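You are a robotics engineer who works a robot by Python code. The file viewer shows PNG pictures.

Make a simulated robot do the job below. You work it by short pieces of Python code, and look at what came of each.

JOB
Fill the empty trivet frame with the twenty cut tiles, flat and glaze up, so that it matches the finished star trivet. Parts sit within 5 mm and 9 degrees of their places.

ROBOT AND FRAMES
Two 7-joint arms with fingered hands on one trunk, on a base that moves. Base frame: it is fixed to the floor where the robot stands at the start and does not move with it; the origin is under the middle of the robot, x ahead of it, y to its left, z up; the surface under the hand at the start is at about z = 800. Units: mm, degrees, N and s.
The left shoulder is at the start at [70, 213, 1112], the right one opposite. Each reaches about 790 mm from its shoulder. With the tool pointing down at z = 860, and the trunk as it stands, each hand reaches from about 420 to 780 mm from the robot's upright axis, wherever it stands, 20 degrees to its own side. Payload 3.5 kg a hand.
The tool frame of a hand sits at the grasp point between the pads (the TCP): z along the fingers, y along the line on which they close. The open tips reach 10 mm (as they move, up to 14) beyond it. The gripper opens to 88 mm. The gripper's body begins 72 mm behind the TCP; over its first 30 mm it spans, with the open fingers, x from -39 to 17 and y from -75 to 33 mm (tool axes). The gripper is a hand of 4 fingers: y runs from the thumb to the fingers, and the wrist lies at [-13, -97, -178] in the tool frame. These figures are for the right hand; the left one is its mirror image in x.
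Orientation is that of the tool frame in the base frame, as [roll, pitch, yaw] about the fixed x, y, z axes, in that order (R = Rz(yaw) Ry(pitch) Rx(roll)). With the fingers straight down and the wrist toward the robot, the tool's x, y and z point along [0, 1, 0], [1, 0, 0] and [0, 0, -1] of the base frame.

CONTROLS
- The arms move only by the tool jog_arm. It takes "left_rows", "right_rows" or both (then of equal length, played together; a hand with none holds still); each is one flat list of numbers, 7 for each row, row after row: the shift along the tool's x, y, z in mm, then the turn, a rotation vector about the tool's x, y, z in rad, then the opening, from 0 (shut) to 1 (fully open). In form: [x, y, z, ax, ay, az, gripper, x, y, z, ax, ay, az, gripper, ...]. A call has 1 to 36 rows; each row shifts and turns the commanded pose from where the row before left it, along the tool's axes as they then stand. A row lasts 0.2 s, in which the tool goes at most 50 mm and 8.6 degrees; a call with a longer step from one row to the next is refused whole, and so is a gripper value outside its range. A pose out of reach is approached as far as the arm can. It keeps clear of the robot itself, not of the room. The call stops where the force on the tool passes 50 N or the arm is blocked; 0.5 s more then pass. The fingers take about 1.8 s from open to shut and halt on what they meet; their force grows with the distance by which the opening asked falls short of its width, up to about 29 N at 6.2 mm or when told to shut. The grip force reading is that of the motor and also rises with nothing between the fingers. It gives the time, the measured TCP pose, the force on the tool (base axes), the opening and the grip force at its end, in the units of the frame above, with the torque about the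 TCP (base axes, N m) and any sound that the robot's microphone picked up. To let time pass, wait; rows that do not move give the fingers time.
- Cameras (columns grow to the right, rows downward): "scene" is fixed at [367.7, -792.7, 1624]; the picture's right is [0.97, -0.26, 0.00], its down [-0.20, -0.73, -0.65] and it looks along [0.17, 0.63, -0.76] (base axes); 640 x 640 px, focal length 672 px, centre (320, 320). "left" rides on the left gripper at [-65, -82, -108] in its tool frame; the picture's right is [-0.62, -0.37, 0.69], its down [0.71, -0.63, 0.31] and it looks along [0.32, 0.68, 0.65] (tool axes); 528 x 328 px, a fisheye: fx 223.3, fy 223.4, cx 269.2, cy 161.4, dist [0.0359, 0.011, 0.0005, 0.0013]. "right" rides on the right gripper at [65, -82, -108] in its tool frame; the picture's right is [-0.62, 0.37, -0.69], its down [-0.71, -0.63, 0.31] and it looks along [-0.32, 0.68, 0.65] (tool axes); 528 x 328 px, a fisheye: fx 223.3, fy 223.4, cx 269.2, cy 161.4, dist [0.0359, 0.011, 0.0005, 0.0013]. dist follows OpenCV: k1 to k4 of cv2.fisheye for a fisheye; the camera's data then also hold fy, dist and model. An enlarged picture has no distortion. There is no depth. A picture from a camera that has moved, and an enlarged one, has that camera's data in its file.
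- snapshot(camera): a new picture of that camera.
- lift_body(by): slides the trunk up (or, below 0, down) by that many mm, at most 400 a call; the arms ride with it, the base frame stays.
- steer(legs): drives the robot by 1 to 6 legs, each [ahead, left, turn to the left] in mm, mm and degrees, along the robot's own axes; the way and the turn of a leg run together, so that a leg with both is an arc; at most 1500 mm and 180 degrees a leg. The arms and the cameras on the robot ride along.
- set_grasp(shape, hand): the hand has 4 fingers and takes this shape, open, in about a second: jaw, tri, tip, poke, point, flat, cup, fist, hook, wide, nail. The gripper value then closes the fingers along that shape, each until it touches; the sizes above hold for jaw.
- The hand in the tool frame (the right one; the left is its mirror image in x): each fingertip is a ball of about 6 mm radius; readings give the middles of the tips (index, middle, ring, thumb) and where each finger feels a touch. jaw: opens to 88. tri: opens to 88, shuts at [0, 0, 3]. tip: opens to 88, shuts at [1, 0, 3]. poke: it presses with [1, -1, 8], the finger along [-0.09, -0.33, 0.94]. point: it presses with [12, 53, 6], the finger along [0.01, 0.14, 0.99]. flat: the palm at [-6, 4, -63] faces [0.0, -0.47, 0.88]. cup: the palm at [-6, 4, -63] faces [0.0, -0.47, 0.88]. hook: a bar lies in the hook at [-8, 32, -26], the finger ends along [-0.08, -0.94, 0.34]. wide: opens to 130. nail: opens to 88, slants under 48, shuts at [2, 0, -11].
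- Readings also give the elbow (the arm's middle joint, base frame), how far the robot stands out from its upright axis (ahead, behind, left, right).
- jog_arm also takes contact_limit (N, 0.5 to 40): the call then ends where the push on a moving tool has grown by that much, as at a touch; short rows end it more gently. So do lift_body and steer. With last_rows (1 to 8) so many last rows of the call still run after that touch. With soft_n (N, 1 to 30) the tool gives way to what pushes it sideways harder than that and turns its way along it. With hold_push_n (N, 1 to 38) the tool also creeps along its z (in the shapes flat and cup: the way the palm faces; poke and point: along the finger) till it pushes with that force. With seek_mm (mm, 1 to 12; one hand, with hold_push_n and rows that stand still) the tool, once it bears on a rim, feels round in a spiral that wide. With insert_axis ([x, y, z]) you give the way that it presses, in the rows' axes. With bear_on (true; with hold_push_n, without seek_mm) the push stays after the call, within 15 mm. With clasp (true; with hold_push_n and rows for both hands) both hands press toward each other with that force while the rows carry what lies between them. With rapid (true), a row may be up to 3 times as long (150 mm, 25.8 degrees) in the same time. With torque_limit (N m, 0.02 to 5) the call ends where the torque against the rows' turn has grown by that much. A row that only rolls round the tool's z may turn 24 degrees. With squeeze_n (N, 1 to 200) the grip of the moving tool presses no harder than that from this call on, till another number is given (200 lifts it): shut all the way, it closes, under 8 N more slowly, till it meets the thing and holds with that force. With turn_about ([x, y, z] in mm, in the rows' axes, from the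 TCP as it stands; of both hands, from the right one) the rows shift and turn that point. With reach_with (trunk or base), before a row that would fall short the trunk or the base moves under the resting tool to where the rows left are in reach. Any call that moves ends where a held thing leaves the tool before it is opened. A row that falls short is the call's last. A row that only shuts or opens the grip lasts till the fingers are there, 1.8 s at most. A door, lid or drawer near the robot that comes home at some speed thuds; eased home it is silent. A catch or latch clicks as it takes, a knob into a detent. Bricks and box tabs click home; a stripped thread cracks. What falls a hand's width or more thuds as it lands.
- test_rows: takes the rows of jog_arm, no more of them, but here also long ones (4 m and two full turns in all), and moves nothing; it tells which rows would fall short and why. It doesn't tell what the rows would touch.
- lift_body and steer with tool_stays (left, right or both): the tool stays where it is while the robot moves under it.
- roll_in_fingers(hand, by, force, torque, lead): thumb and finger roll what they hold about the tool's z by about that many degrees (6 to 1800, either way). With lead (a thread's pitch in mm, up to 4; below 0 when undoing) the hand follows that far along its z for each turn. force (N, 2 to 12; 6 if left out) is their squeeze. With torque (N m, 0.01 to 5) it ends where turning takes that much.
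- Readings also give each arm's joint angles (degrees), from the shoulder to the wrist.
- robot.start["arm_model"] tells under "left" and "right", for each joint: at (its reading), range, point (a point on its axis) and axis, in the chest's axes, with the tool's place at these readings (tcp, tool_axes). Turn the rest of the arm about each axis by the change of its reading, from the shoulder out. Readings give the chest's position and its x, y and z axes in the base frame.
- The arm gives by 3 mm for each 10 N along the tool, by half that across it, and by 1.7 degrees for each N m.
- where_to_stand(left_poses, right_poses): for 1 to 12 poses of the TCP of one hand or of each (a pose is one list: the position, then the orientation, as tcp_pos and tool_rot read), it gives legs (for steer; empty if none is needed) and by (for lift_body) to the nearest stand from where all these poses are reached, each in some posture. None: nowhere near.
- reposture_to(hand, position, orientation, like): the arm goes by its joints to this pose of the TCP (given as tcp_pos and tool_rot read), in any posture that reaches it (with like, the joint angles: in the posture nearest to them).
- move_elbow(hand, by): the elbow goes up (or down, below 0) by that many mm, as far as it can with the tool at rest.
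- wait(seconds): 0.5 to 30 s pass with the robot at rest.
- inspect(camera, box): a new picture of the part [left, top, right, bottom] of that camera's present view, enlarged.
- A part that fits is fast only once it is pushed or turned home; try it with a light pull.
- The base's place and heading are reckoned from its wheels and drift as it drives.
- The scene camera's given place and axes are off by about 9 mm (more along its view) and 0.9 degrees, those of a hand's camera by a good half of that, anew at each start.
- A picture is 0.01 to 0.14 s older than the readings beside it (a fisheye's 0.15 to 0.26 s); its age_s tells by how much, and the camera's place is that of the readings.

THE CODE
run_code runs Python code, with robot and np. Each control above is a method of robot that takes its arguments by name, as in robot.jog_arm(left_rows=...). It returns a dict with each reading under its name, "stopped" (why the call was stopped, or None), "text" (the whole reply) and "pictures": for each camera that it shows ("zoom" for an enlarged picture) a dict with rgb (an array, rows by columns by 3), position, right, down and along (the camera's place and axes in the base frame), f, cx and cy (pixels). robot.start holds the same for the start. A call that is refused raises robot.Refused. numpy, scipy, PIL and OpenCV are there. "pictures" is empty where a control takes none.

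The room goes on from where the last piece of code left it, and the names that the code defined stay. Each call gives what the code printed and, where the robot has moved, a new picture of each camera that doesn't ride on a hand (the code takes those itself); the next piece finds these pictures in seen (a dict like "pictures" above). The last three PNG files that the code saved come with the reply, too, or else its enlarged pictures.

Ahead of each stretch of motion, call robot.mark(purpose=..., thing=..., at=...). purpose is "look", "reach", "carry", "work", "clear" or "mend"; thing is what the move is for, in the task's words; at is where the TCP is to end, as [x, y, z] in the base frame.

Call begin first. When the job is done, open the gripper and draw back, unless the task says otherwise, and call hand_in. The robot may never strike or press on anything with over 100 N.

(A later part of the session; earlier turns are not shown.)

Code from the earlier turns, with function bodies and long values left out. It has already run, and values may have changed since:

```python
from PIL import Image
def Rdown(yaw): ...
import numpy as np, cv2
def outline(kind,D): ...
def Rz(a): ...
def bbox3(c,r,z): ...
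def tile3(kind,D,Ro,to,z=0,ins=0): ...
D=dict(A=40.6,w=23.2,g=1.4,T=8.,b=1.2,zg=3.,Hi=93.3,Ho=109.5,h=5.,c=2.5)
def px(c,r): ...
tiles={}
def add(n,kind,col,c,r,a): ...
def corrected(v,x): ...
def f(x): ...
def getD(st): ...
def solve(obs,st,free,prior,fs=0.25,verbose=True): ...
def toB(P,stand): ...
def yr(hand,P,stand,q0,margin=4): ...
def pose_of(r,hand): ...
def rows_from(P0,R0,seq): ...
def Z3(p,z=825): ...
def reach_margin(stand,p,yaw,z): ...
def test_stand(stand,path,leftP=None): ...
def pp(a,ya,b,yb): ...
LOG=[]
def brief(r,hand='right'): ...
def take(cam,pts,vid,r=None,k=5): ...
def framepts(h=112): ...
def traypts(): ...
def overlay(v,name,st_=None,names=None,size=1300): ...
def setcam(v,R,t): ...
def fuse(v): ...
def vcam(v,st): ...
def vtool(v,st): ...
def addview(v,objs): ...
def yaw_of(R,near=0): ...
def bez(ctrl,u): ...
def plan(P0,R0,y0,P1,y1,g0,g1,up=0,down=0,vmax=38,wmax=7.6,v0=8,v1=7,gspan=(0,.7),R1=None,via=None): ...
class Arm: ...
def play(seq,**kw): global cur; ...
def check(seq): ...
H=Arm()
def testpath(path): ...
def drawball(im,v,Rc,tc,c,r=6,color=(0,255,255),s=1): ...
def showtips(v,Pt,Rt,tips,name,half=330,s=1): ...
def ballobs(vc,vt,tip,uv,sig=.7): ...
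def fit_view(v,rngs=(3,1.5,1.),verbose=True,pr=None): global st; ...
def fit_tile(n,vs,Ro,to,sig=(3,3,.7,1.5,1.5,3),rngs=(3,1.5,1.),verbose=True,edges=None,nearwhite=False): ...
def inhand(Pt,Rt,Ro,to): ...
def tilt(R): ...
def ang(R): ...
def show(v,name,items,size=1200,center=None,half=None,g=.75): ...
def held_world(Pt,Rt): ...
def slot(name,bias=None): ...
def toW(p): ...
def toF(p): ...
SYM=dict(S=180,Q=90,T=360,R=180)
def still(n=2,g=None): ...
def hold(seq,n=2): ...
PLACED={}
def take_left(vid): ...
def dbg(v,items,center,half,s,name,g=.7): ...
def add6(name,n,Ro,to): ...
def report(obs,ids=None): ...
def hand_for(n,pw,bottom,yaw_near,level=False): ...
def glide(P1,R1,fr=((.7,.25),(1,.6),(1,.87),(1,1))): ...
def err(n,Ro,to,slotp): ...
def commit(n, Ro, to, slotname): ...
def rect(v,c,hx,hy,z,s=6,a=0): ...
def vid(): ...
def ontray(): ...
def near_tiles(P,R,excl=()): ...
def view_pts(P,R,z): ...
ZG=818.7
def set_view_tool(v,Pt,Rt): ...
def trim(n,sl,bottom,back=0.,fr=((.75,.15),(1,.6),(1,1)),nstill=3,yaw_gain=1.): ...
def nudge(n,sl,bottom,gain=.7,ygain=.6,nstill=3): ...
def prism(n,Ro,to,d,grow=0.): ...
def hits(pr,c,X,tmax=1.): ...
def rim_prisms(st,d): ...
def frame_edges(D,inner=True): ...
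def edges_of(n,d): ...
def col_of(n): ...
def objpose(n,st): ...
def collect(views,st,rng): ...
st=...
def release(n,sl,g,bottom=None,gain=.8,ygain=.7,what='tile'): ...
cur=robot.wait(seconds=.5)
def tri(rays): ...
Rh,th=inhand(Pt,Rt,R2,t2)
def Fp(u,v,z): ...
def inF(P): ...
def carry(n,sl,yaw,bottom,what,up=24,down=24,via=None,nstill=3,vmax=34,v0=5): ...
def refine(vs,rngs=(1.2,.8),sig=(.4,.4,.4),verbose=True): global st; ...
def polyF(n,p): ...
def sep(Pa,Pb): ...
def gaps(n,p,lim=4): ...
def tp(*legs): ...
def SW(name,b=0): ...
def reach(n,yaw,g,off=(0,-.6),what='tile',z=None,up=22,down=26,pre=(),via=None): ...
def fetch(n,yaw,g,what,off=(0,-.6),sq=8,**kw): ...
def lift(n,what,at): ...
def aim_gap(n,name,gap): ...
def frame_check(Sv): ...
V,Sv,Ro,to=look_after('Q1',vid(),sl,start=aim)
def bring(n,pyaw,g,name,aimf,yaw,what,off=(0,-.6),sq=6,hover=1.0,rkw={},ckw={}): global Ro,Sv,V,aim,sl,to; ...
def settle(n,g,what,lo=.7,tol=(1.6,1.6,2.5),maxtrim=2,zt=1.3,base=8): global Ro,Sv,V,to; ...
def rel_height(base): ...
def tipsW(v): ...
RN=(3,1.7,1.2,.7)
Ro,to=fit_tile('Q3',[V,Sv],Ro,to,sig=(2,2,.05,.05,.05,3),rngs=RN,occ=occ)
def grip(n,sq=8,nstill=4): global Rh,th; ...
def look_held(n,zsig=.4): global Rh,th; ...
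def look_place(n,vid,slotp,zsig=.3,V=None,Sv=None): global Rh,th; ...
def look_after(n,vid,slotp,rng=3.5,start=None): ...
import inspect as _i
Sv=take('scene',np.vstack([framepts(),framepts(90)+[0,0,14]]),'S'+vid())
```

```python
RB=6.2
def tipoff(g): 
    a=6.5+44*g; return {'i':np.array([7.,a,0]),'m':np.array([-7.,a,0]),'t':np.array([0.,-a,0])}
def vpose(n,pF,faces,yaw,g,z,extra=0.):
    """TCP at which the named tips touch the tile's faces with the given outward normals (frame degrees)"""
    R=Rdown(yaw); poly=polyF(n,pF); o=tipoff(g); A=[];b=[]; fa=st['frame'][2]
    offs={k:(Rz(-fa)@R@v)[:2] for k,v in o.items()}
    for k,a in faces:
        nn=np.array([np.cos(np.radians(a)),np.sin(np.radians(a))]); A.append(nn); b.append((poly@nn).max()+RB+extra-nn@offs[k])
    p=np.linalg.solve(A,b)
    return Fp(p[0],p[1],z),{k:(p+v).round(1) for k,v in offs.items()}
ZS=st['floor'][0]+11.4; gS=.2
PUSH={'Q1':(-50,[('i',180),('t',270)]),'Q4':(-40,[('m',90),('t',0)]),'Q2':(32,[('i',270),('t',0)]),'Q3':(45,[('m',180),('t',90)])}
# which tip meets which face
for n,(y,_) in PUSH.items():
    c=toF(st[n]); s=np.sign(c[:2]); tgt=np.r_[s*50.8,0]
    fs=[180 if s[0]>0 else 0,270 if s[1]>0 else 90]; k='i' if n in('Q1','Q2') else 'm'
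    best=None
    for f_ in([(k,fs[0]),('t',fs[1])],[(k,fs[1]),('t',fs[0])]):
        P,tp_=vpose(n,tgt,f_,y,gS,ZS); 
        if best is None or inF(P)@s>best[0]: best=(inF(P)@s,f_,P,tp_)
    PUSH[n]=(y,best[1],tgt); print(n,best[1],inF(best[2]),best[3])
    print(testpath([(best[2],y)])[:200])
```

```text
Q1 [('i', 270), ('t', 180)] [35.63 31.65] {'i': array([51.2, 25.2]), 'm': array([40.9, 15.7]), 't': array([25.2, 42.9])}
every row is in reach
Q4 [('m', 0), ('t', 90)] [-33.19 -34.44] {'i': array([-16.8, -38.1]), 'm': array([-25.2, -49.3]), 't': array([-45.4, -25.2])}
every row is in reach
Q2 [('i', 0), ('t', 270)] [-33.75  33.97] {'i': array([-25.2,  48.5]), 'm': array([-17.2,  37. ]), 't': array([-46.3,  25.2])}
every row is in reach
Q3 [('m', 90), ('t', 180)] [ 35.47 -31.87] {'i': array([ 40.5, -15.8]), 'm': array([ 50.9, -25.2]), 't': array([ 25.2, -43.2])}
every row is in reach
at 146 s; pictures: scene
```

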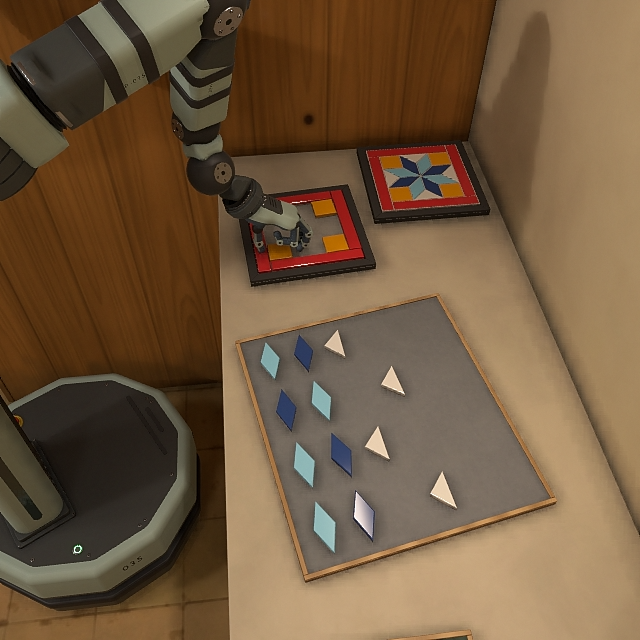

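```python
def look_frame(rngs=(2.5,1.2,.8),moved=(),sig=2.,scene=True):
    """hand pose from the frame and tiles; 'moved' tiles are fitted anew"""
    global V,Sv
    V=take('right',np.vstack([framepts(),bbox3(H.P,40,H.P[2])]),'R'+vid()); addview(V,['frame','model']+[m for m in PLACED if m not in moved])
    V['held']=[(m,)+tuple(objpose(m,st)) for m in moved]
    Pt,Rt=fit_view(V,rngs=rngs,verbose=False); print('hand vis-bel',Pt-H.P,'at',inF(Pt),'z over floor %.1f'%(Pt[2]-st['floor'][0]))
    vs=[V]
    if scene:
        Sv=take('scene',np.vstack([framepts(),framepts(90)+[0,0,14]]),'S'+vid()); Sv['objs']=['frame']+[m for m in PLACED if m not in moved]; Sv['held']=V['held']; vs.append(Sv)
    d=getD(st)
    for n in moved:
        occ=[(prism(m,*objpose(m,st),d),1.) for m in PLACED if m!=n]+[(p,1.) for p in rim_prisms(st,d)]
        R3,t3=fit_tile(n,vs,*objpose(n,st),sig=(sig,sig,.05,.05,.05,3),rngs=(3,2,1.7,1.,.7),occ=occ,avoid=tipsW(V))
        st[n]=np.r_[t3[:2],ang(R3)]
    for v in vs: v['objs']=v['objs']+list(moved); v['held']=[]
    refine(vs,verbose=False)
    for n in moved: print(n,'err',err(n,*objpose(n,st),slot(PLACED[n],0)),gaps(n,toF(st[n])))
    H.P,H.R=vtool(V,st); H.y=yaw_of(H.R,H.y)
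    return V
def to_square(n,up,down,back=7.5,via=None):
    y,fs,tgt=PUSH[n]; P1,_=vpose(n,tgt,fs,y,gS,ZS); P0,_=vpose(n,tgt,fs,y,gS,ZS,extra=back)
    robot.mark(purpose='reach',thing='yellow square tile',at=[float(a) for a in P0])
    seq=hold(plan(H.P,H.R,H.y,P0,y,H.g,gS,up=up,down=down,v0=6,v1=4,vmax=26,gspan=(0,.5),via=via),2)
    return seq,P1
seq,P1=to_square('Q1',10,9)
for P,R,g in seq: print(inF(P).round(1),'%.1f %.0f %.2f'%(P[2]-st['floor'][0],yaw_of(R),g))
print(check(seq))
```

```text
[-41.3 -42.3] 23.7 -8 0.48
[-29.2 -30.8] 25.1 -15 0.39
[-16.9 -19. ] 24.8 -23 0.29
[-4.6 -7.2] 23.7 -30 0.20
[7.7 4.6] 21.8 -38 0.20
[18.4 14.8] 19.2 -44 0.20
[25.6 21.8] 16.0 -48 0.20
[28.1 24.2] 11.4 -50 0.20
[28.1 24.2] 11.4 -50 0.20
[28.1 24.2] 11.4 -50 0.20
every row is in reach
at 146 s; pictures: scene
```

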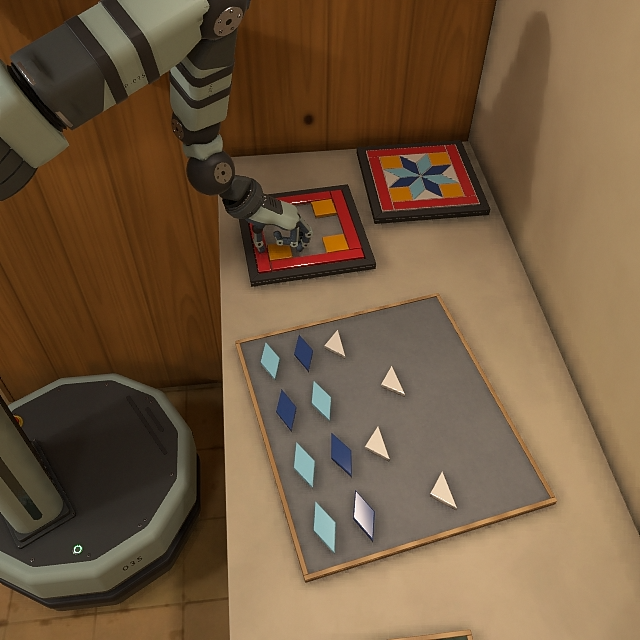

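```python
P00=H.P.copy(); y,fs,tgt=PUSH['Q1']; P0,_=vpose('Q1',tgt,fs,y,gS,ZS,extra=7.5)
seq=[(P00+[0,0,4],H.R,H.g)]+hold(plan(P00+[0,0,4],H.R,H.y,P0,y,H.g,gS,up=5,down=7,v0=8,v1=4,vmax=26,gspan=(0,.5)),2)
r=play(seq); print(r.get('right_touch'),r['right_fingertips'])
look_frame(); show(V,'a.png',list(PLACED),size=900); show(Sv,'b.png',[],size=900)
```

```text
t 148.2 rows 11 P [581.73  84.92 824.24] yaw -50.0 meas-bel [-1.83  0.68  1.36] [0.23 0.19 0.1 ] F [0.2, 0.0, -0.4] gap 17.9 gf 0.1
None [[6.9, 14.7, 3.0], [-6.9, 15.1, 2.7], [-20.7, -6.3, -47.1], [0.1, -15.7, 3.0]]
hand vis-bel [-2.51  0.55  1.56] at [25.59 24.57] z over floor 13.0
at 148 s; pictures: scene, a.png, b.png
```

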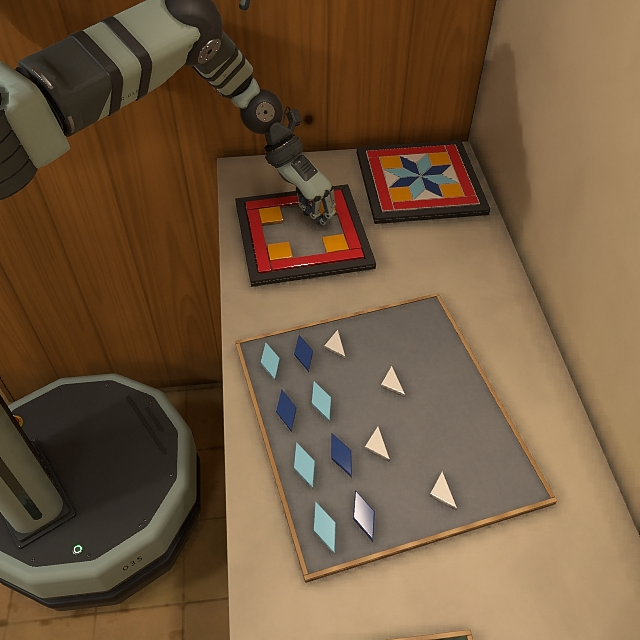

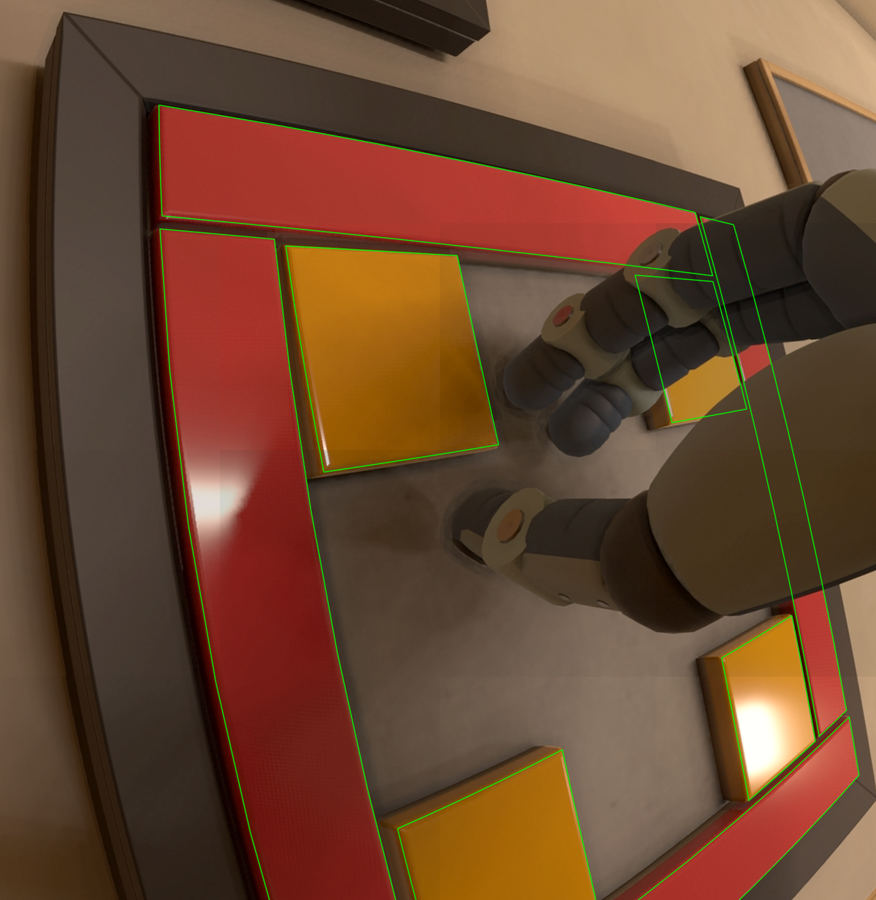

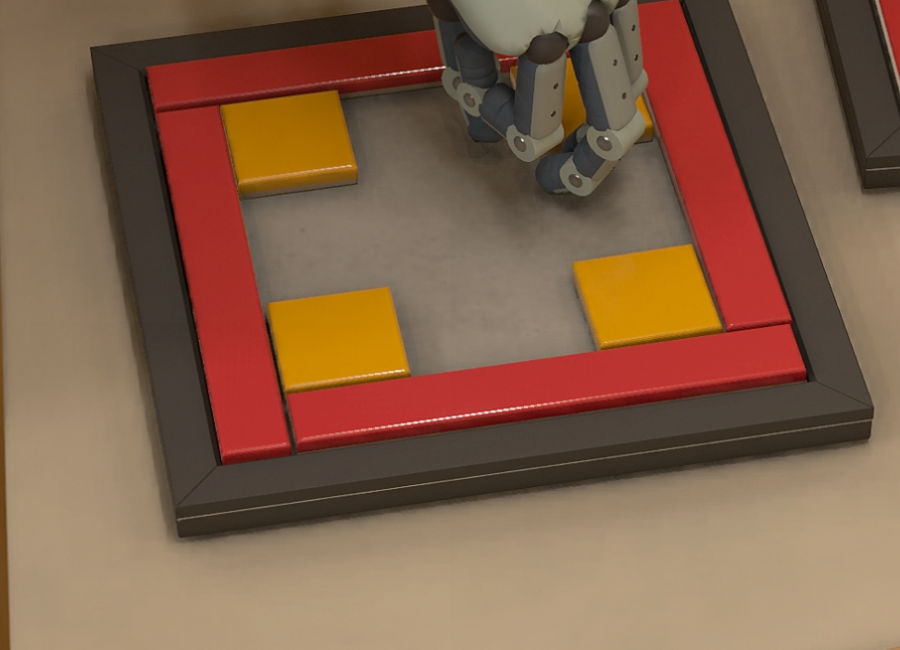

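```python
def push_to(P1,what,fr=((.5,.8),(.8,1),(.93,1),(1,1)),lim=2.5,nstill=2,purpose='work',R1=None):
    robot.mark(purpose=purpose,thing=what,at=[float(a) for a in P1])
    r=play(hold(glide(P1,H.R if R1 is None else R1,fr),nstill),contact_limit=lim); print(r['stopped'],r.get('right_touch'),r['right_fingertips'])
    return r
r=push_to(P1,'yellow square tile')
look_frame(moved=['Q1']); frame_check(Sv); show(V,'a.png',list(PLACED),size=900); show(Sv,'b.png',[],size=900)
```

```text
t 149.7 rows 6 P [589.6   92.03 824.24] yaw -49.9 meas-bel [ 0.5   1.27 -0.94] [ 0.03 -0.04  0.03] F [-1.9, -1.6, 0.2] gap 17.6 gf 0.0
None [[9.8, 12.2, 3.5], None, None, [3.7, -12.5, 3.8]] [[6.5, 15.0, 4.1], [-6.9, 15.1, 2.7], [-20.7, -6.3, -47.1], [-1.1, -15.9, 3.3]]
hand vis-bel [ 0.78  1.08 -0.18] at [36.35 32.77] z over floor 11.2
tile Q1 dx [ 2.53  1.8   0.    0.   -0.   -1.65] sd [0.11 0.13 0.05 0.05 0.05 0.43] [[(2, 18, 0.02), (3, 18, 0.02)], [(1, 5, -0.21), (3, 2, 0.11)]]
  updated {'S1': array([ 0.5 , -0.02, -0.34])}
Q1 err [2.15 2.34 0.37] {'S1': 0.1, 'S4': -0.1}
frame shift [-0.04 -0.07  0.03] [0.07 0.11 0.06]
at 150 s; pictures: scene, a.png, b.png
```

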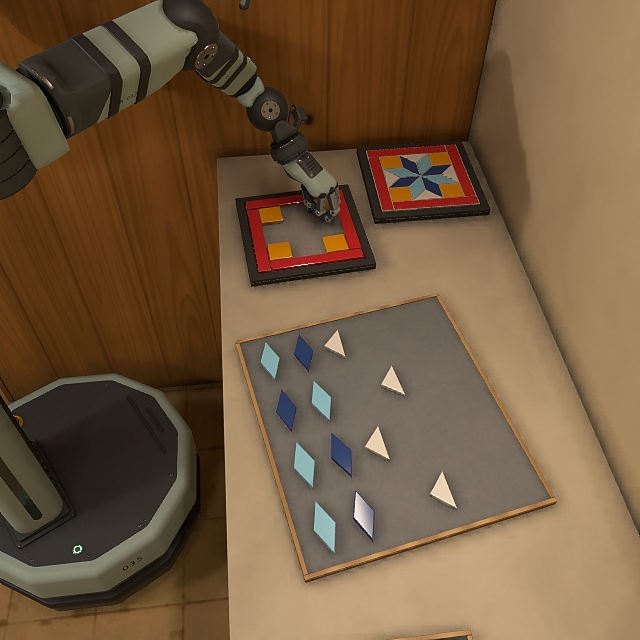

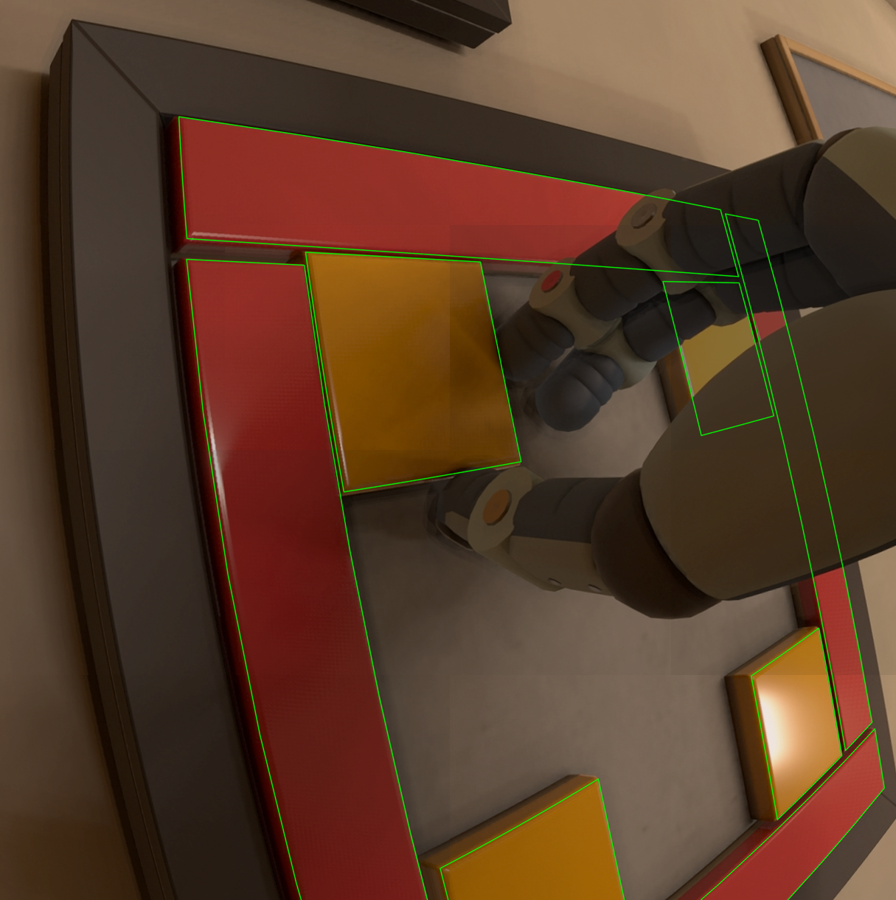

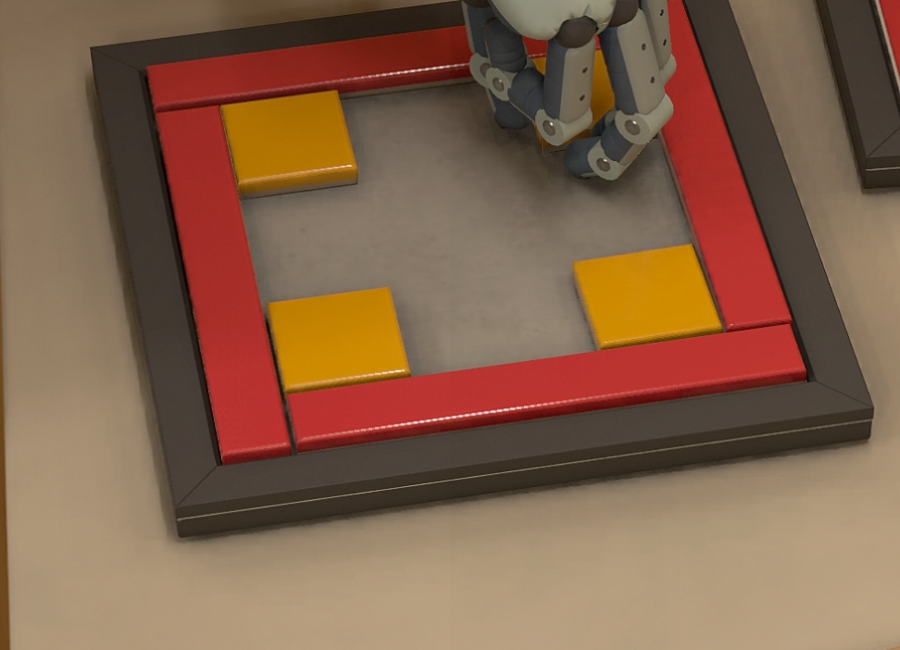

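```python
def seat_sq(n,**kw):
    y,fs,tgt=PUSH[n]; P1,_=vpose(n,tgt,fs,y,gS,ZS); P0,_=vpose(n,tgt,fs,y,gS,ZS,extra=7.5)
    robot.mark(purpose='reach',thing='yellow square tile',at=[float(a) for a in P0])
    # back out along the diagonal, through the free middle
    c=Fp(0,0,ZS+4); Pa=H.P.copy(); ya=H.y; N=max(7,int(np.ceil(abs(y-ya)/7.))+2); seq=[]
    for i in range(1,N+1):
        t=i/N; s=t*t*(3-2*t)*.75+.25*t; w=np.clip((t-.6/N)/(1-1.2/N),0,1)
        seq.append(((1-s)**2*Pa+2*s*(1-s)*c+s*s*P0,Rdown(ya+(y-ya)*w),gS))
    seq=hold(seq,2)
    # clearance of the tips from the squares on the way
    cl=9
    for P,R,g in seq[1:]:
        for o in tipoff(g).values():
            q=inF(P+R@o)
            for m in PLACED:
                pl=polyF(m,toF(st[m])); cl=min(cl,-cv2.pointPolygonTest(pl.astype(np.float32),(float(q[0]),float(q[1])),True)-RB)
    c_=check(seq); print('clearance %.1f'%cl,c_)
    if cl<1.5 or 'every row' not in c_: return False
    r=play(seq); print(r.get('right_touch')); look_frame(scene=False)
    if r['stopped'] or np.abs(H.P-P0).max()>4.5: return False
    r=push_to(P1,'yellow square tile'); look_frame(moved=[n]); frame_check(Sv)
    show(V,'a.png',list(PLACED),size=800); show(Sv,'b.png',[],size=800); return True
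print(seat_sq('Q4'))
```

```text
clearance 4.1 every row is in reach
t 151.6 rows 9 P [525.39  36.62 824.24] yaw -40.0 meas-bel [ 2.21  0.08 -0.64] [ 0.31 -0.26 -0.1 ] F [-0.5, 0.3, -0.5] gap 17.1 gf 0.1
None
hand vis-bel [ 1.33 -1.56 -0.18] at [-24.29 -28.43] z over floor 11.2
  updated {'Q1': array([-0.68, -0.01, -0.38]), 'Q3': array([-0.11,  0.26, -0.09])}
t 153.3 rows 6 P [517.52  29.51 824.24] yaw -40.1 meas-bel [-0.72  1.39 -0.04] [-0.02 -0.13 -0.01] F [0.3, 0.4, 0.0] gap 15.4 gf 0.1
None [None, [-10.7, 11.2, 4.0], None, None] [[6.5, 15.0, 4.1], [-6.5, 15.2, 4.7], [-20.7, -6.3, -47.1], [0.2, -16.1, 2.9]]
hand vis-bel [-0.15  1.5  -0.02] at [-33.42 -32.95] z over floor 11.4
tile Q4 dx [-2.07 -1.57 -0.01 -0.01 -0.   -0.04] sd [0.09 0.11 0.05 0.05 0.05 0.35] [[(0, 13, -0.06), (2, 4, -0.85), (3, 18, 0.0)], [(0, 14, 0.06), (3, 10, 0.02)]]
Q4 err [-2.05 -0.68 -0.2 ] {'S3': 0.2, 'S2': 0.0}
frame shift [-0.05 -0.24  0.03] [0.07 0.18 0.07]
True
at 153 s; pictures: scene, a.png, b.png
```

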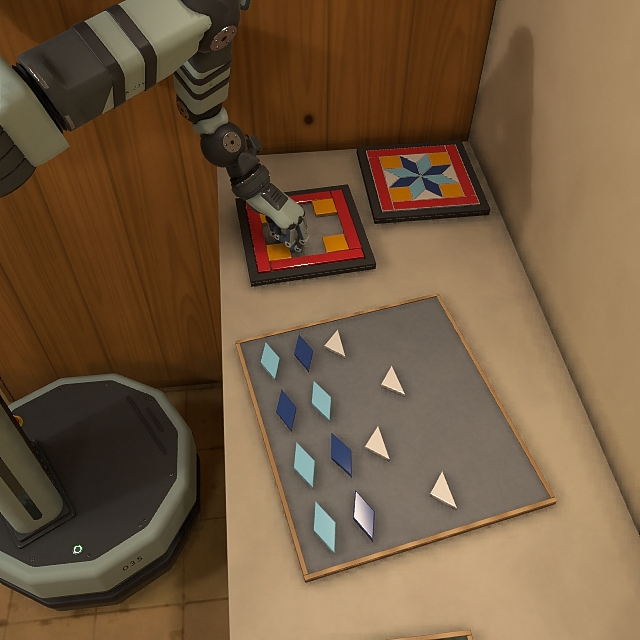

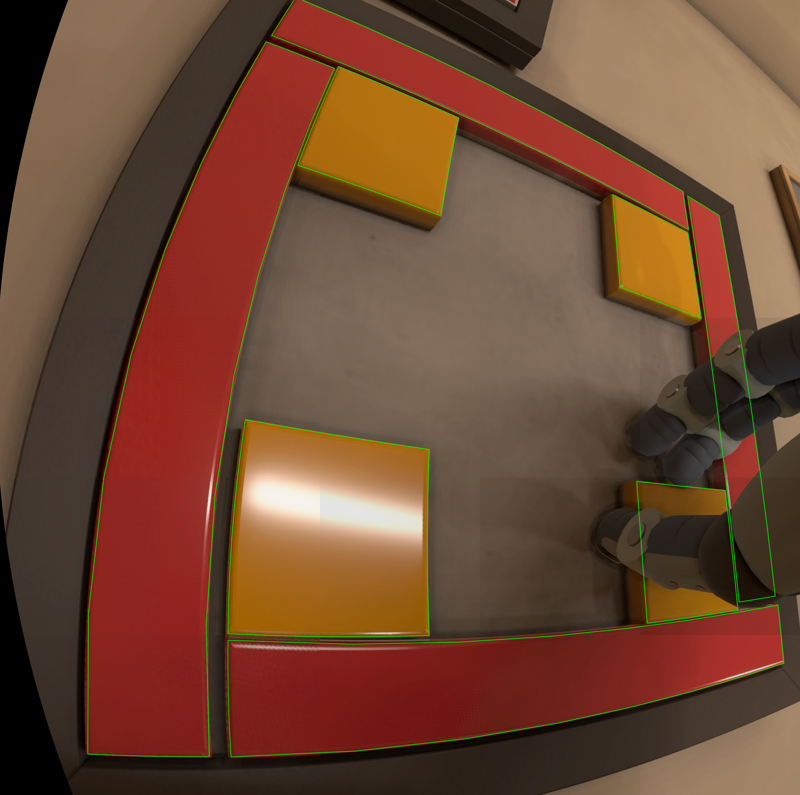

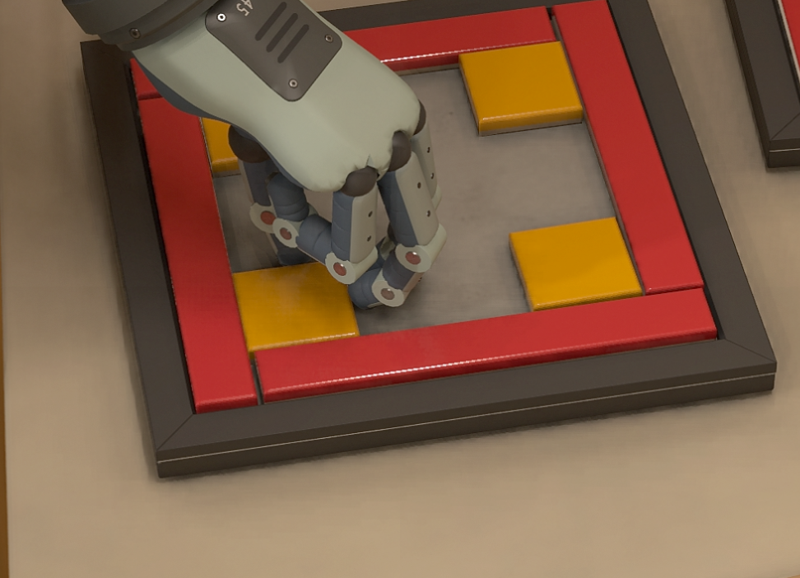

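```python
y,fs,tgt=PUSH['Q4']; P1,_=vpose('Q4',tgt,fs,y,gS,ZS,extra=-.9)
r=push_to(P1,'yellow square tile',fr=((.7,1),(1,1))); look_frame(moved=['Q4']); frame_check(Sv); print(gaps('S3',toF(st['S3'])),gaps('S2',toF(st['S2'])))
src=_i.getsource(seat_sq).replace("P1,_=vpose(n,tgt,fs,y,gS,ZS);","P1,_=vpose(n,tgt,fs,y,gS,ZS,extra=-.9);"); exec(src)
if not r['stopped'] or 'contact' in str(r['stopped']): print(seat_sq('Q2'))
```

```text
t 154.6 rows 4 P [516.58  28.66 824.24] yaw -40.0 meas-bel [-0.08  0.74  0.26] [-0.03 -0.09 -0.06] F [2.0, 1.6, 0.1] gap 18.3 gf 0.1
None [None, [-10.9, 12.4, 2.6], None, [-4.1, -11.1, 4.3]] [[6.5, 15.0, 4.1], [-7.7, 15.4, 3.3], [-20.7, -6.3, -47.1], [-0.2, -14.7, 1.3]]
hand vis-bel [ 0.19  0.21 -0.5 ] at [-33.91 -35.12] z over floor 10.9
tile Q4 dx [-0.23 -1.27 -0.02 -0.01 -0.    0.29] sd [0.09 0.12 0.05 0.05 0.05 0.36] [[(0, 13, -0.1), (3, 18, -0.02)], [(0, 14, 0.12), (3, 9, 0.04)]]
  updated {'S3': array([-0.09, -1.23, -0.05]), 'S2': array([-0.46, -0.01,  0.3 ])}
Q4 err [-2.32 -2.02  0.15] {'S3': 0.0, 'S2': -0.0}
frame shift [-0.04 -0.05  0.03] [0.07 0.15 0.07]
{'S1': 3.2, 'S2': 2.6, 'Q3': 2.8, 'Q4': 0.0, 'far': 1.0, 'right': 0.1} {'S3': 2.6, 'S4': 3.1, 'Q2': 1.3, 'Q4': -0.0, 'near': 0.0, 'right': 0.4}
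clearance 2.9 every row is in reach
t 157.8 rows 15 P [527.54  89.99 824.24] yaw 32.0 meas-bel [ 0.76 -1.19 -0.34] [-0.25 -0.16 -0.1 ] F [-0.2, 0.4, 0.0] gap 15.0 gf 0.0
None
hand vis-bel [ 1.33 -0.62 -0.68] at [-24.89  25.92] z over floor 10.7
  updated {'S4': array([ 0.25, -0.  ,  0.02])}
t 159.2 rows 6 P [519.58  98.8  824.24] yaw 31.8 meas-bel [-1.18 -0.1   0.76] [ 0.17 -0.06 -0.04] F [1.5, -0.4, 0.0] gap 15.1 gf 0.1
None [[9.7, 11.4, 4.3], None, None, None] [[6.5, 15.0, 4.1], [-7.9, 14.5, 2.7], [-20.7, -6.3, -47.1], [-1.6, -15.5, 3.2]]
hand vis-bel [-0.23 -1.32  0.42] at [-34.81  33.54] z over floor 11.8
tile Q2 dx [-1.17  2.92  0.    0.    0.   -0.29] sd [0.09 0.08 0.05 0.05 0.05 0.29] [[(0, 18, 0.07), (3, 18, -0.01)], [(0, 18, -0.05), (1, 12, -0.58), (3, 15, 0.01)]]
Q2 err [-2.35  2.    0.07] {'S2': 0.1, 'S4': 0.3}
frame shift [-0.05 -0.13  0.03] [0.07 0.16 0.06]
True
at 159 s; pictures: scene, a.png, b.png
```

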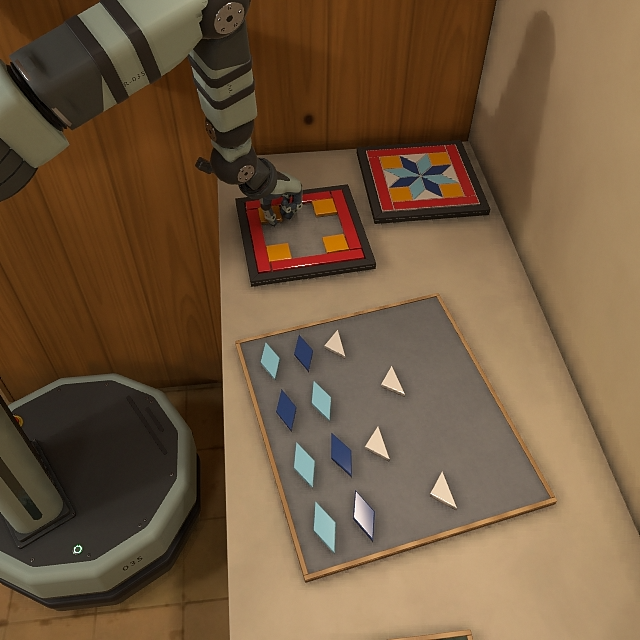

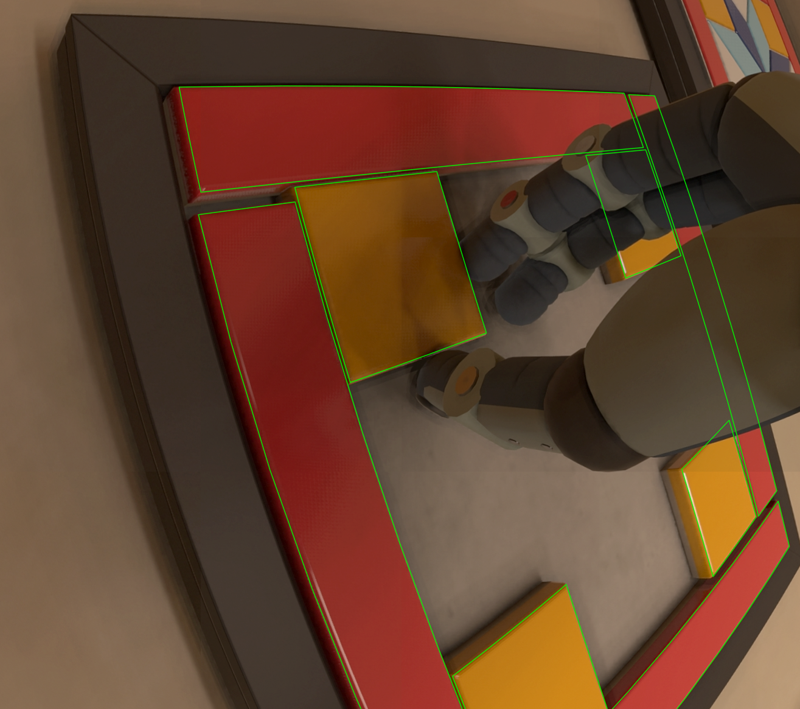

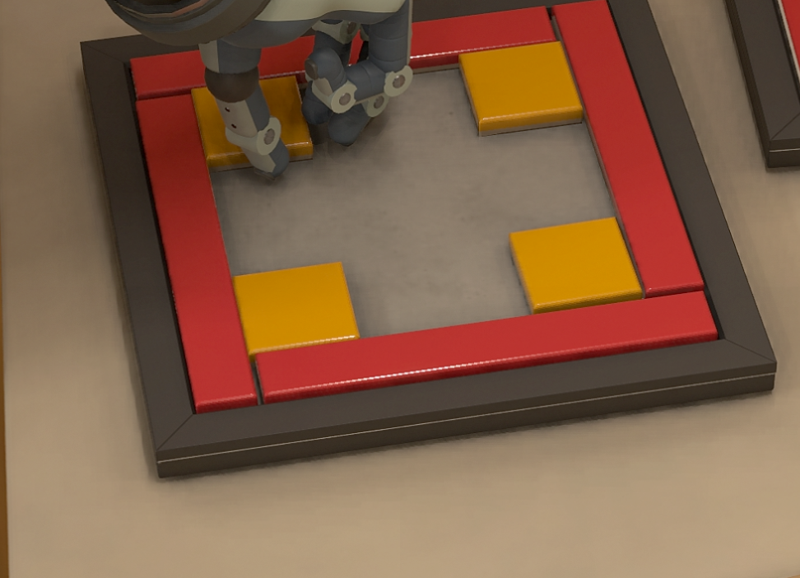

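```python
print(seat_sq('Q3'))
for n in PLACED:
    pF=toF(st[n]); print(n,PLACED[n],err(n,*objpose(n,st),slot(PLACED[n],0)),gaps(n,pF))
```

```text
clearance 4.1 every row is in reach
t 161.5 rows 9 P [579.12  36.47 824.24] yaw 45.0 meas-bel [-1.62  0.73  0.56] [ 0.    0.28 -0.1 ] F [0.4, -0.6, -0.7] gap 15.0 gf 0.1
None
hand vis-bel [-1.2  -0.14 -0.02] at [ 26.77 -24.57] z over floor 11.4
  updated {'S4': array([-0.29,  0.05, -0.06])}
t 162.9 rows 6 P [587.08  27.65 824.24] yaw 45.0 meas-bel [-0.48  1.65 -0.94] [ 0.2   0.01 -0.02] F [-1.4, 0.5, 0.8] gap 18.2 gf 0.0
None [None, None, None, [-3.7, -11.1, 2.8]] [[6.5, 15.0, 4.1], [-7.9, 14.5, 2.7], [-20.7, -6.3, -47.1], [0.8, -15.9, 1.3]]
hand vis-bel [-0.3   2.11 -0.36] at [ 35.96 -30.68] z over floor 11.0
tile Q3 dx [ 1.2  -2.85 -0.02 -0.   -0.   -1.16] sd [0.15 0.07 0.05 0.05 0.05 0.34] [[(0, 4, -0.45), (1, 18, -0.04), (2, 13, -0.02), (3, 16, 0.08)], [(1, 19, 0.19)]]
Q3 err [ 2.09 -1.78  0.27] {'S1': 0.2, 'S3': 0.5}
frame shift [-0.04  0.08  0.03] [0.07 0.11 0.06]
True
S1 S0 [1.19 0.81 0.02] {'S3': 3.1, 'S4': 2.6, 'Q1': 1.2, 'Q3': 0.2, 'far': 0.0, 'left': 0.4}
S3 S3 [ 0.16 -1.12 -0.01] {'S1': 3.1, 'S2': 2.5, 'Q3': 0.5, 'Q4': 0.1, 'far': 1.1, 'right': 0.1}
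S2 S2 [-1.17 -0.89  0.02] {'S3': 2.5, 'S4': 3.3, 'Q2': 0.0, 'Q4': 0.1, 'near': 0.0, 'right': 0.3}
S4 S1 [-0.24  1.2  -0.04] {'S1': 2.6, 'S2': 3.3, 'Q1': 0.1, 'Q2': 0.5, 'near': 1.0, 'left': -0.0}
Q1 Q0 [ 1.16  2.21 -0.02] {'S1': 1.2, 'S4': 0.1}
Q2 Q1 [-2.33  1.93 -0.14] {'S2': 0.0, 'S4': 0.5}
Q3 Q3 [ 2.09 -1.78  0.27] {'S1': 0.2, 'S3': 0.5}
Q4 Q2 [-2.27 -2.21  0.01] {'S3': 0.1, 'S2': 0.1}
at 163 s; pictures: scene, a.png, b.png
```

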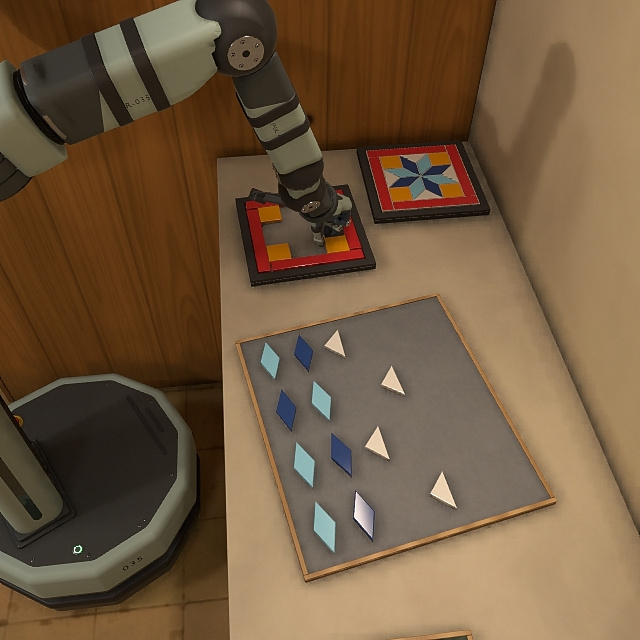

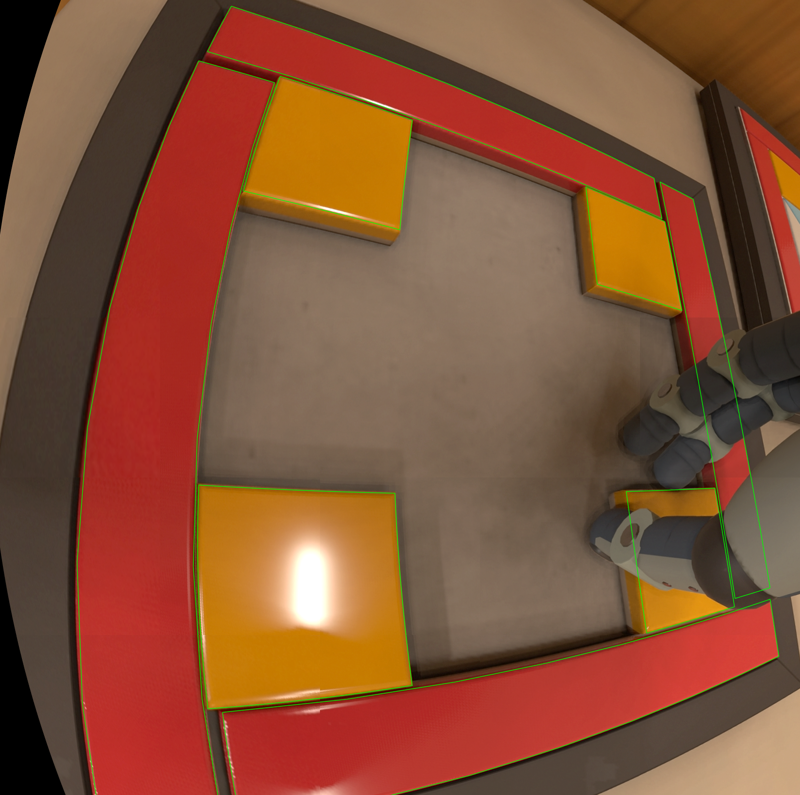

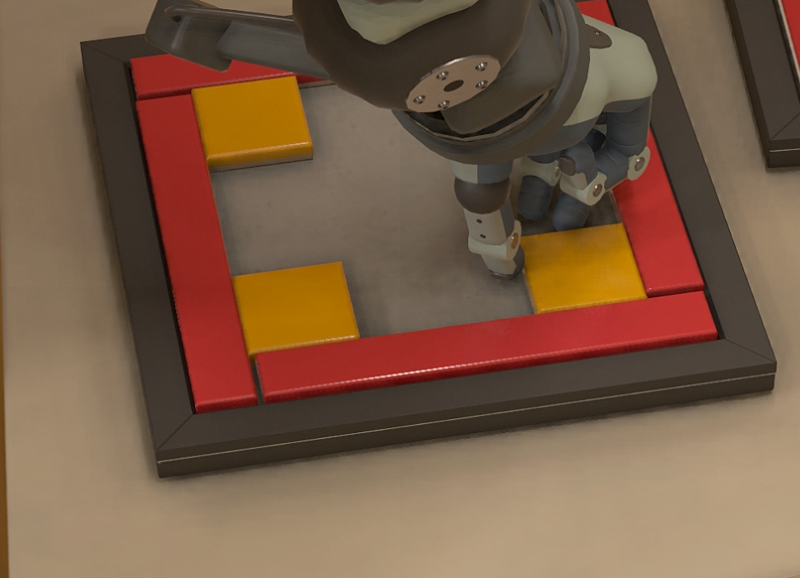

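```python
st['Q1']=toW(np.array([50.4,50.55,0.]))   # as measured from close by, while it was pressed home
print(SYM, ontray())
def aimT(n,name,gap=2.3,dy=-.7):
    p=aim_gap(n,name,gap); p[2]+=dy; return p
n='T2'; py=st[n][2]+180; py=(py+180)%360-180
print(py, aimT(n,'T1'), gaps(n,aimT(n,'T1'),6))
back=(Fp(0,0,0)-H.P)*[1,1,0]; back/=np.linalg.norm(back)
pre=[(H.P+back*2.5+[0,0,3],H.R,H.g),(H.P+back*3+[0,0,11],H.R,H.g)]
V=reach(n,py,.44,off=(0,4.0),what='white triangle tile',pre=pre,up=14)
show(V,'a.png',V['objs'],size=1000)
```

```text
{'S': 180, 'Q': 90, 'T': 360, 'R': 180} ['L1', 'D2', 'L3', 'L4', 'D1', 'L2', 'D3', 'D4', 'T1', 'T3', 'T2', 'T4']
2.722121043068313 [  0.   58.9 269.3] {'S4': 2.0, 'Q1': 4.1, 'Q2': 4.4}
t 167.3 rows 20 P [ 601.31 -284.78  819.2 ] yaw 2.7 meas-bel [ 1.89 -1.72 -0.4 ] [ 0.11 -0.29 -0.02] F [-0.3, 0.5, -0.2] gap 35.8 gf 0.0
touch None
R91 125 mad 0.08 out 0.06
view R91 [-0.15 -1.04 -0.45  0.07  0.07 -0.02] sd [0.11 0.18 0.24 0.12 0.12 0.06] {'D1': 34, 'T1': 44, 'T3': 24, 'T2': 23}
vis-bel [ 1.69 -2.87 -0.62] [ 0.14 -0.18 -0.02]
tile in tool [2.95 2.44 1.79] z 818.5786381698105
at 167 s; pictures: scene, a.png
```

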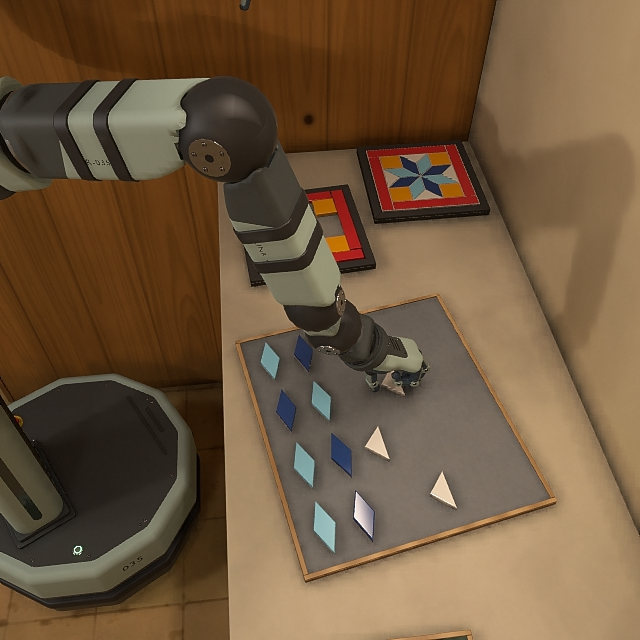

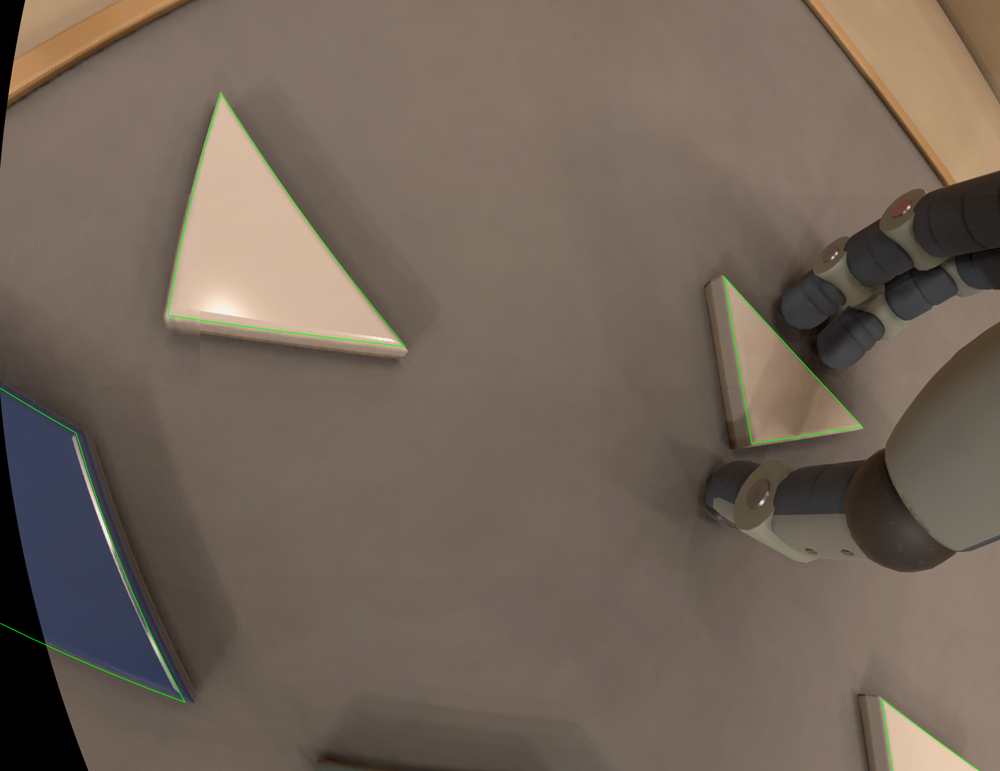

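```python
def centre(n,off,nst=2):
    G,R,yaw=H.goal; r=play(hold([(np.r_[G[:2],ZG+.2],R,H.g)],nst))
    V=take('right',view_pts(H.P,H.R,816),'R'+vid()); addview(V,near_tiles(H.P,H.R))
    Pt,Rt=fit_view(V,rngs=(2.5,1.5,.8),verbose=False); print('vis-bel',Pt-H.P)
    Ro,to=fit_tile(n,[V],*objpose(n,st),sig=(1.5,1.5,.15,.3,.3,2),rngs=RN,avoid=tipsW(V))
    e=inhand(Pt,Rt,Ro,to)[1]; print('tile in tool',e,'z',Pt[2],'turn %.2f'%((ang(Ro)-yaw_of(Rt))%360))
    H.P,H.R=Pt,Rt; H.y=yaw_of(Rt,H.y); return V,e
st['T1'][:2]+=[-.5,.46]
V,e=centre('T2',(0,4.)); show(V,'a.png',V['objs'],size=1000)
```

```text
t 167.9 rows 3 P [ 601.31 -284.78  818.9 ] yaw 2.7 meas-bel [0.49 2.18 0.5 ] [-0.41  0.18  0.08] F [-0.6, 0.2, 0.7] gap 35.8 gf 0.0
vis-bel [ 0.95  0.92 -0.01]
tile T2 dx [-0.02 -0.06  0.    0.   -0.    0.05] sd [0.2  0.22 0.15 0.28 0.3  0.33] [[(0, 25, -0.0), (1, 17, -0.0)]]
tile in tool [-0.93  2.98  2.08] z 818.885264420026 turn 179.88
at 168 s; pictures: scene, a.png
```

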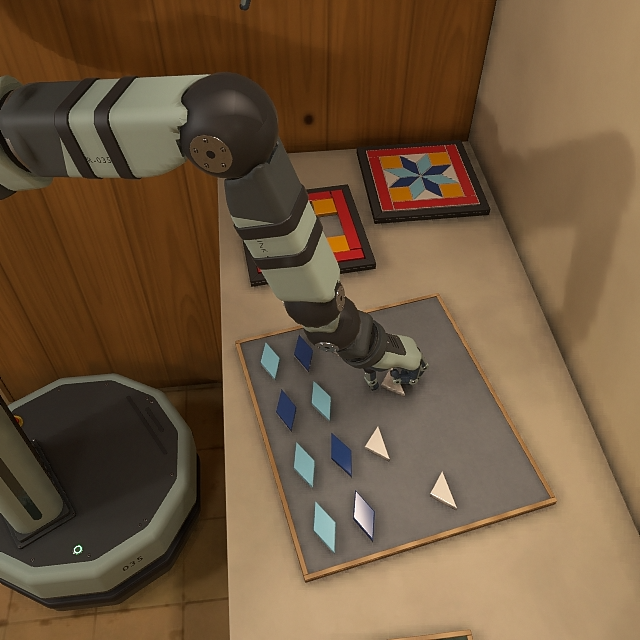

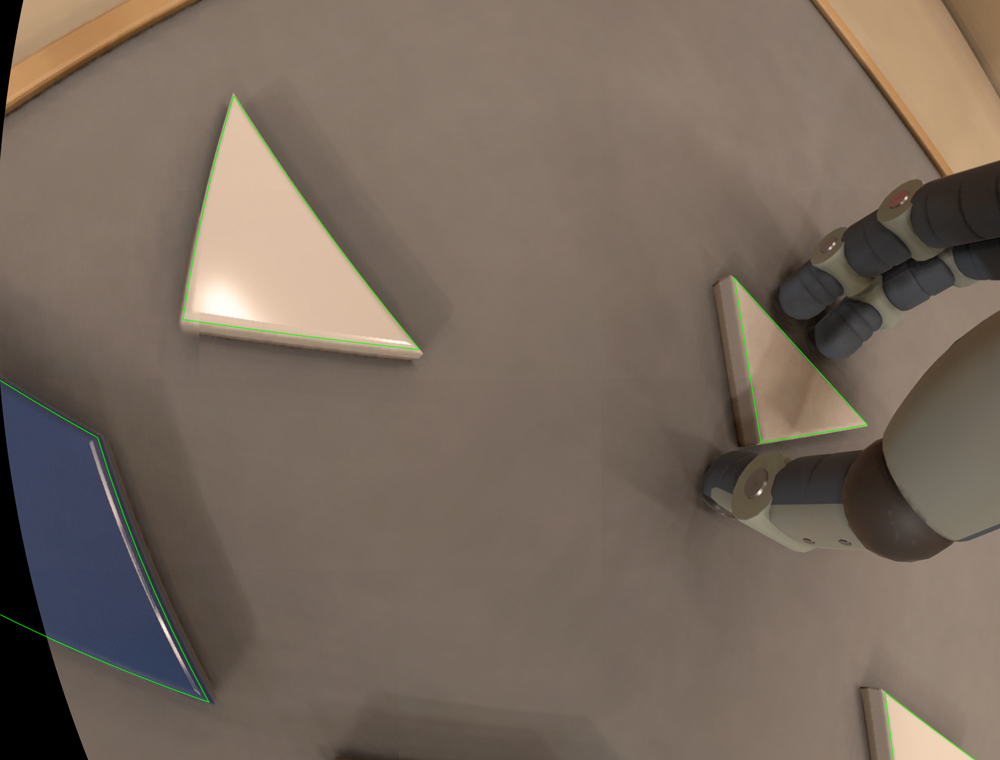

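```python
G,R,yaw=H.goal; H.goal=(H.P+(G-H.P)*.5,R,yaw)
V,Ro,to=grip('T2',6); H.thz=th[2]; H.pickV=(V,Ro,to); show(V,'a.png',[('T2',Ro,to)],size=900)
```

```text
t 169.6 rows 5 P [ 601.79 -284.32  817.4 ] yaw 2.7 meas-bel [-0.09  0.22 -0.2 ] [0.1  0.   0.08] F [0.1, -0.2, 0.4] gap 20.1 gf 3.2
tips [[7.0, 12.7, 1.9], [-6.1, 14.7, 2.2], [-21.0, -5.6, -50.0], [0.2, -13.3, 1.6]] touch [None, [-8.1, 10.1, 2.0], None, [-2.1, -10.3, 3.0]] Fmean [-0.44, 0.02, 1.56]
t 170.2 rows 2 P [ 601.79 -284.32  817.4 ] yaw 2.7 meas-bel [-0.29  0.22  0.  ] [0.1  0.   0.08] F [0.6, -0.4, 0.7] gap 19.4 gf 3.1
tips [[6.4, 12.3, 2.1], [-6.1, 14.7, 2.2], [-20.7, -4.8, -51.3], [-0.1, -14.7, 1.7]] touch [None, [-7.6, 9.5, 2.0], None, [-0.5, -11.7, 5.7]]
vis-bel [-0.36  0.49  0.44] points 106
tile T2 dx [-0.24  1.72 -0.01  0.01  0.01 -0.44] sd [1.28 0.55 0.15 0.5  0.5  3.2 ] [[(0, 5, 0.08), (1, 5, 0.14)]]
moved [-0.24  1.72] -0.44 tilt [0.01 0.01]
IN HAND [0.77 3.68 1.04] turn 179.47
at 170 s; pictures: scene, a.png
```

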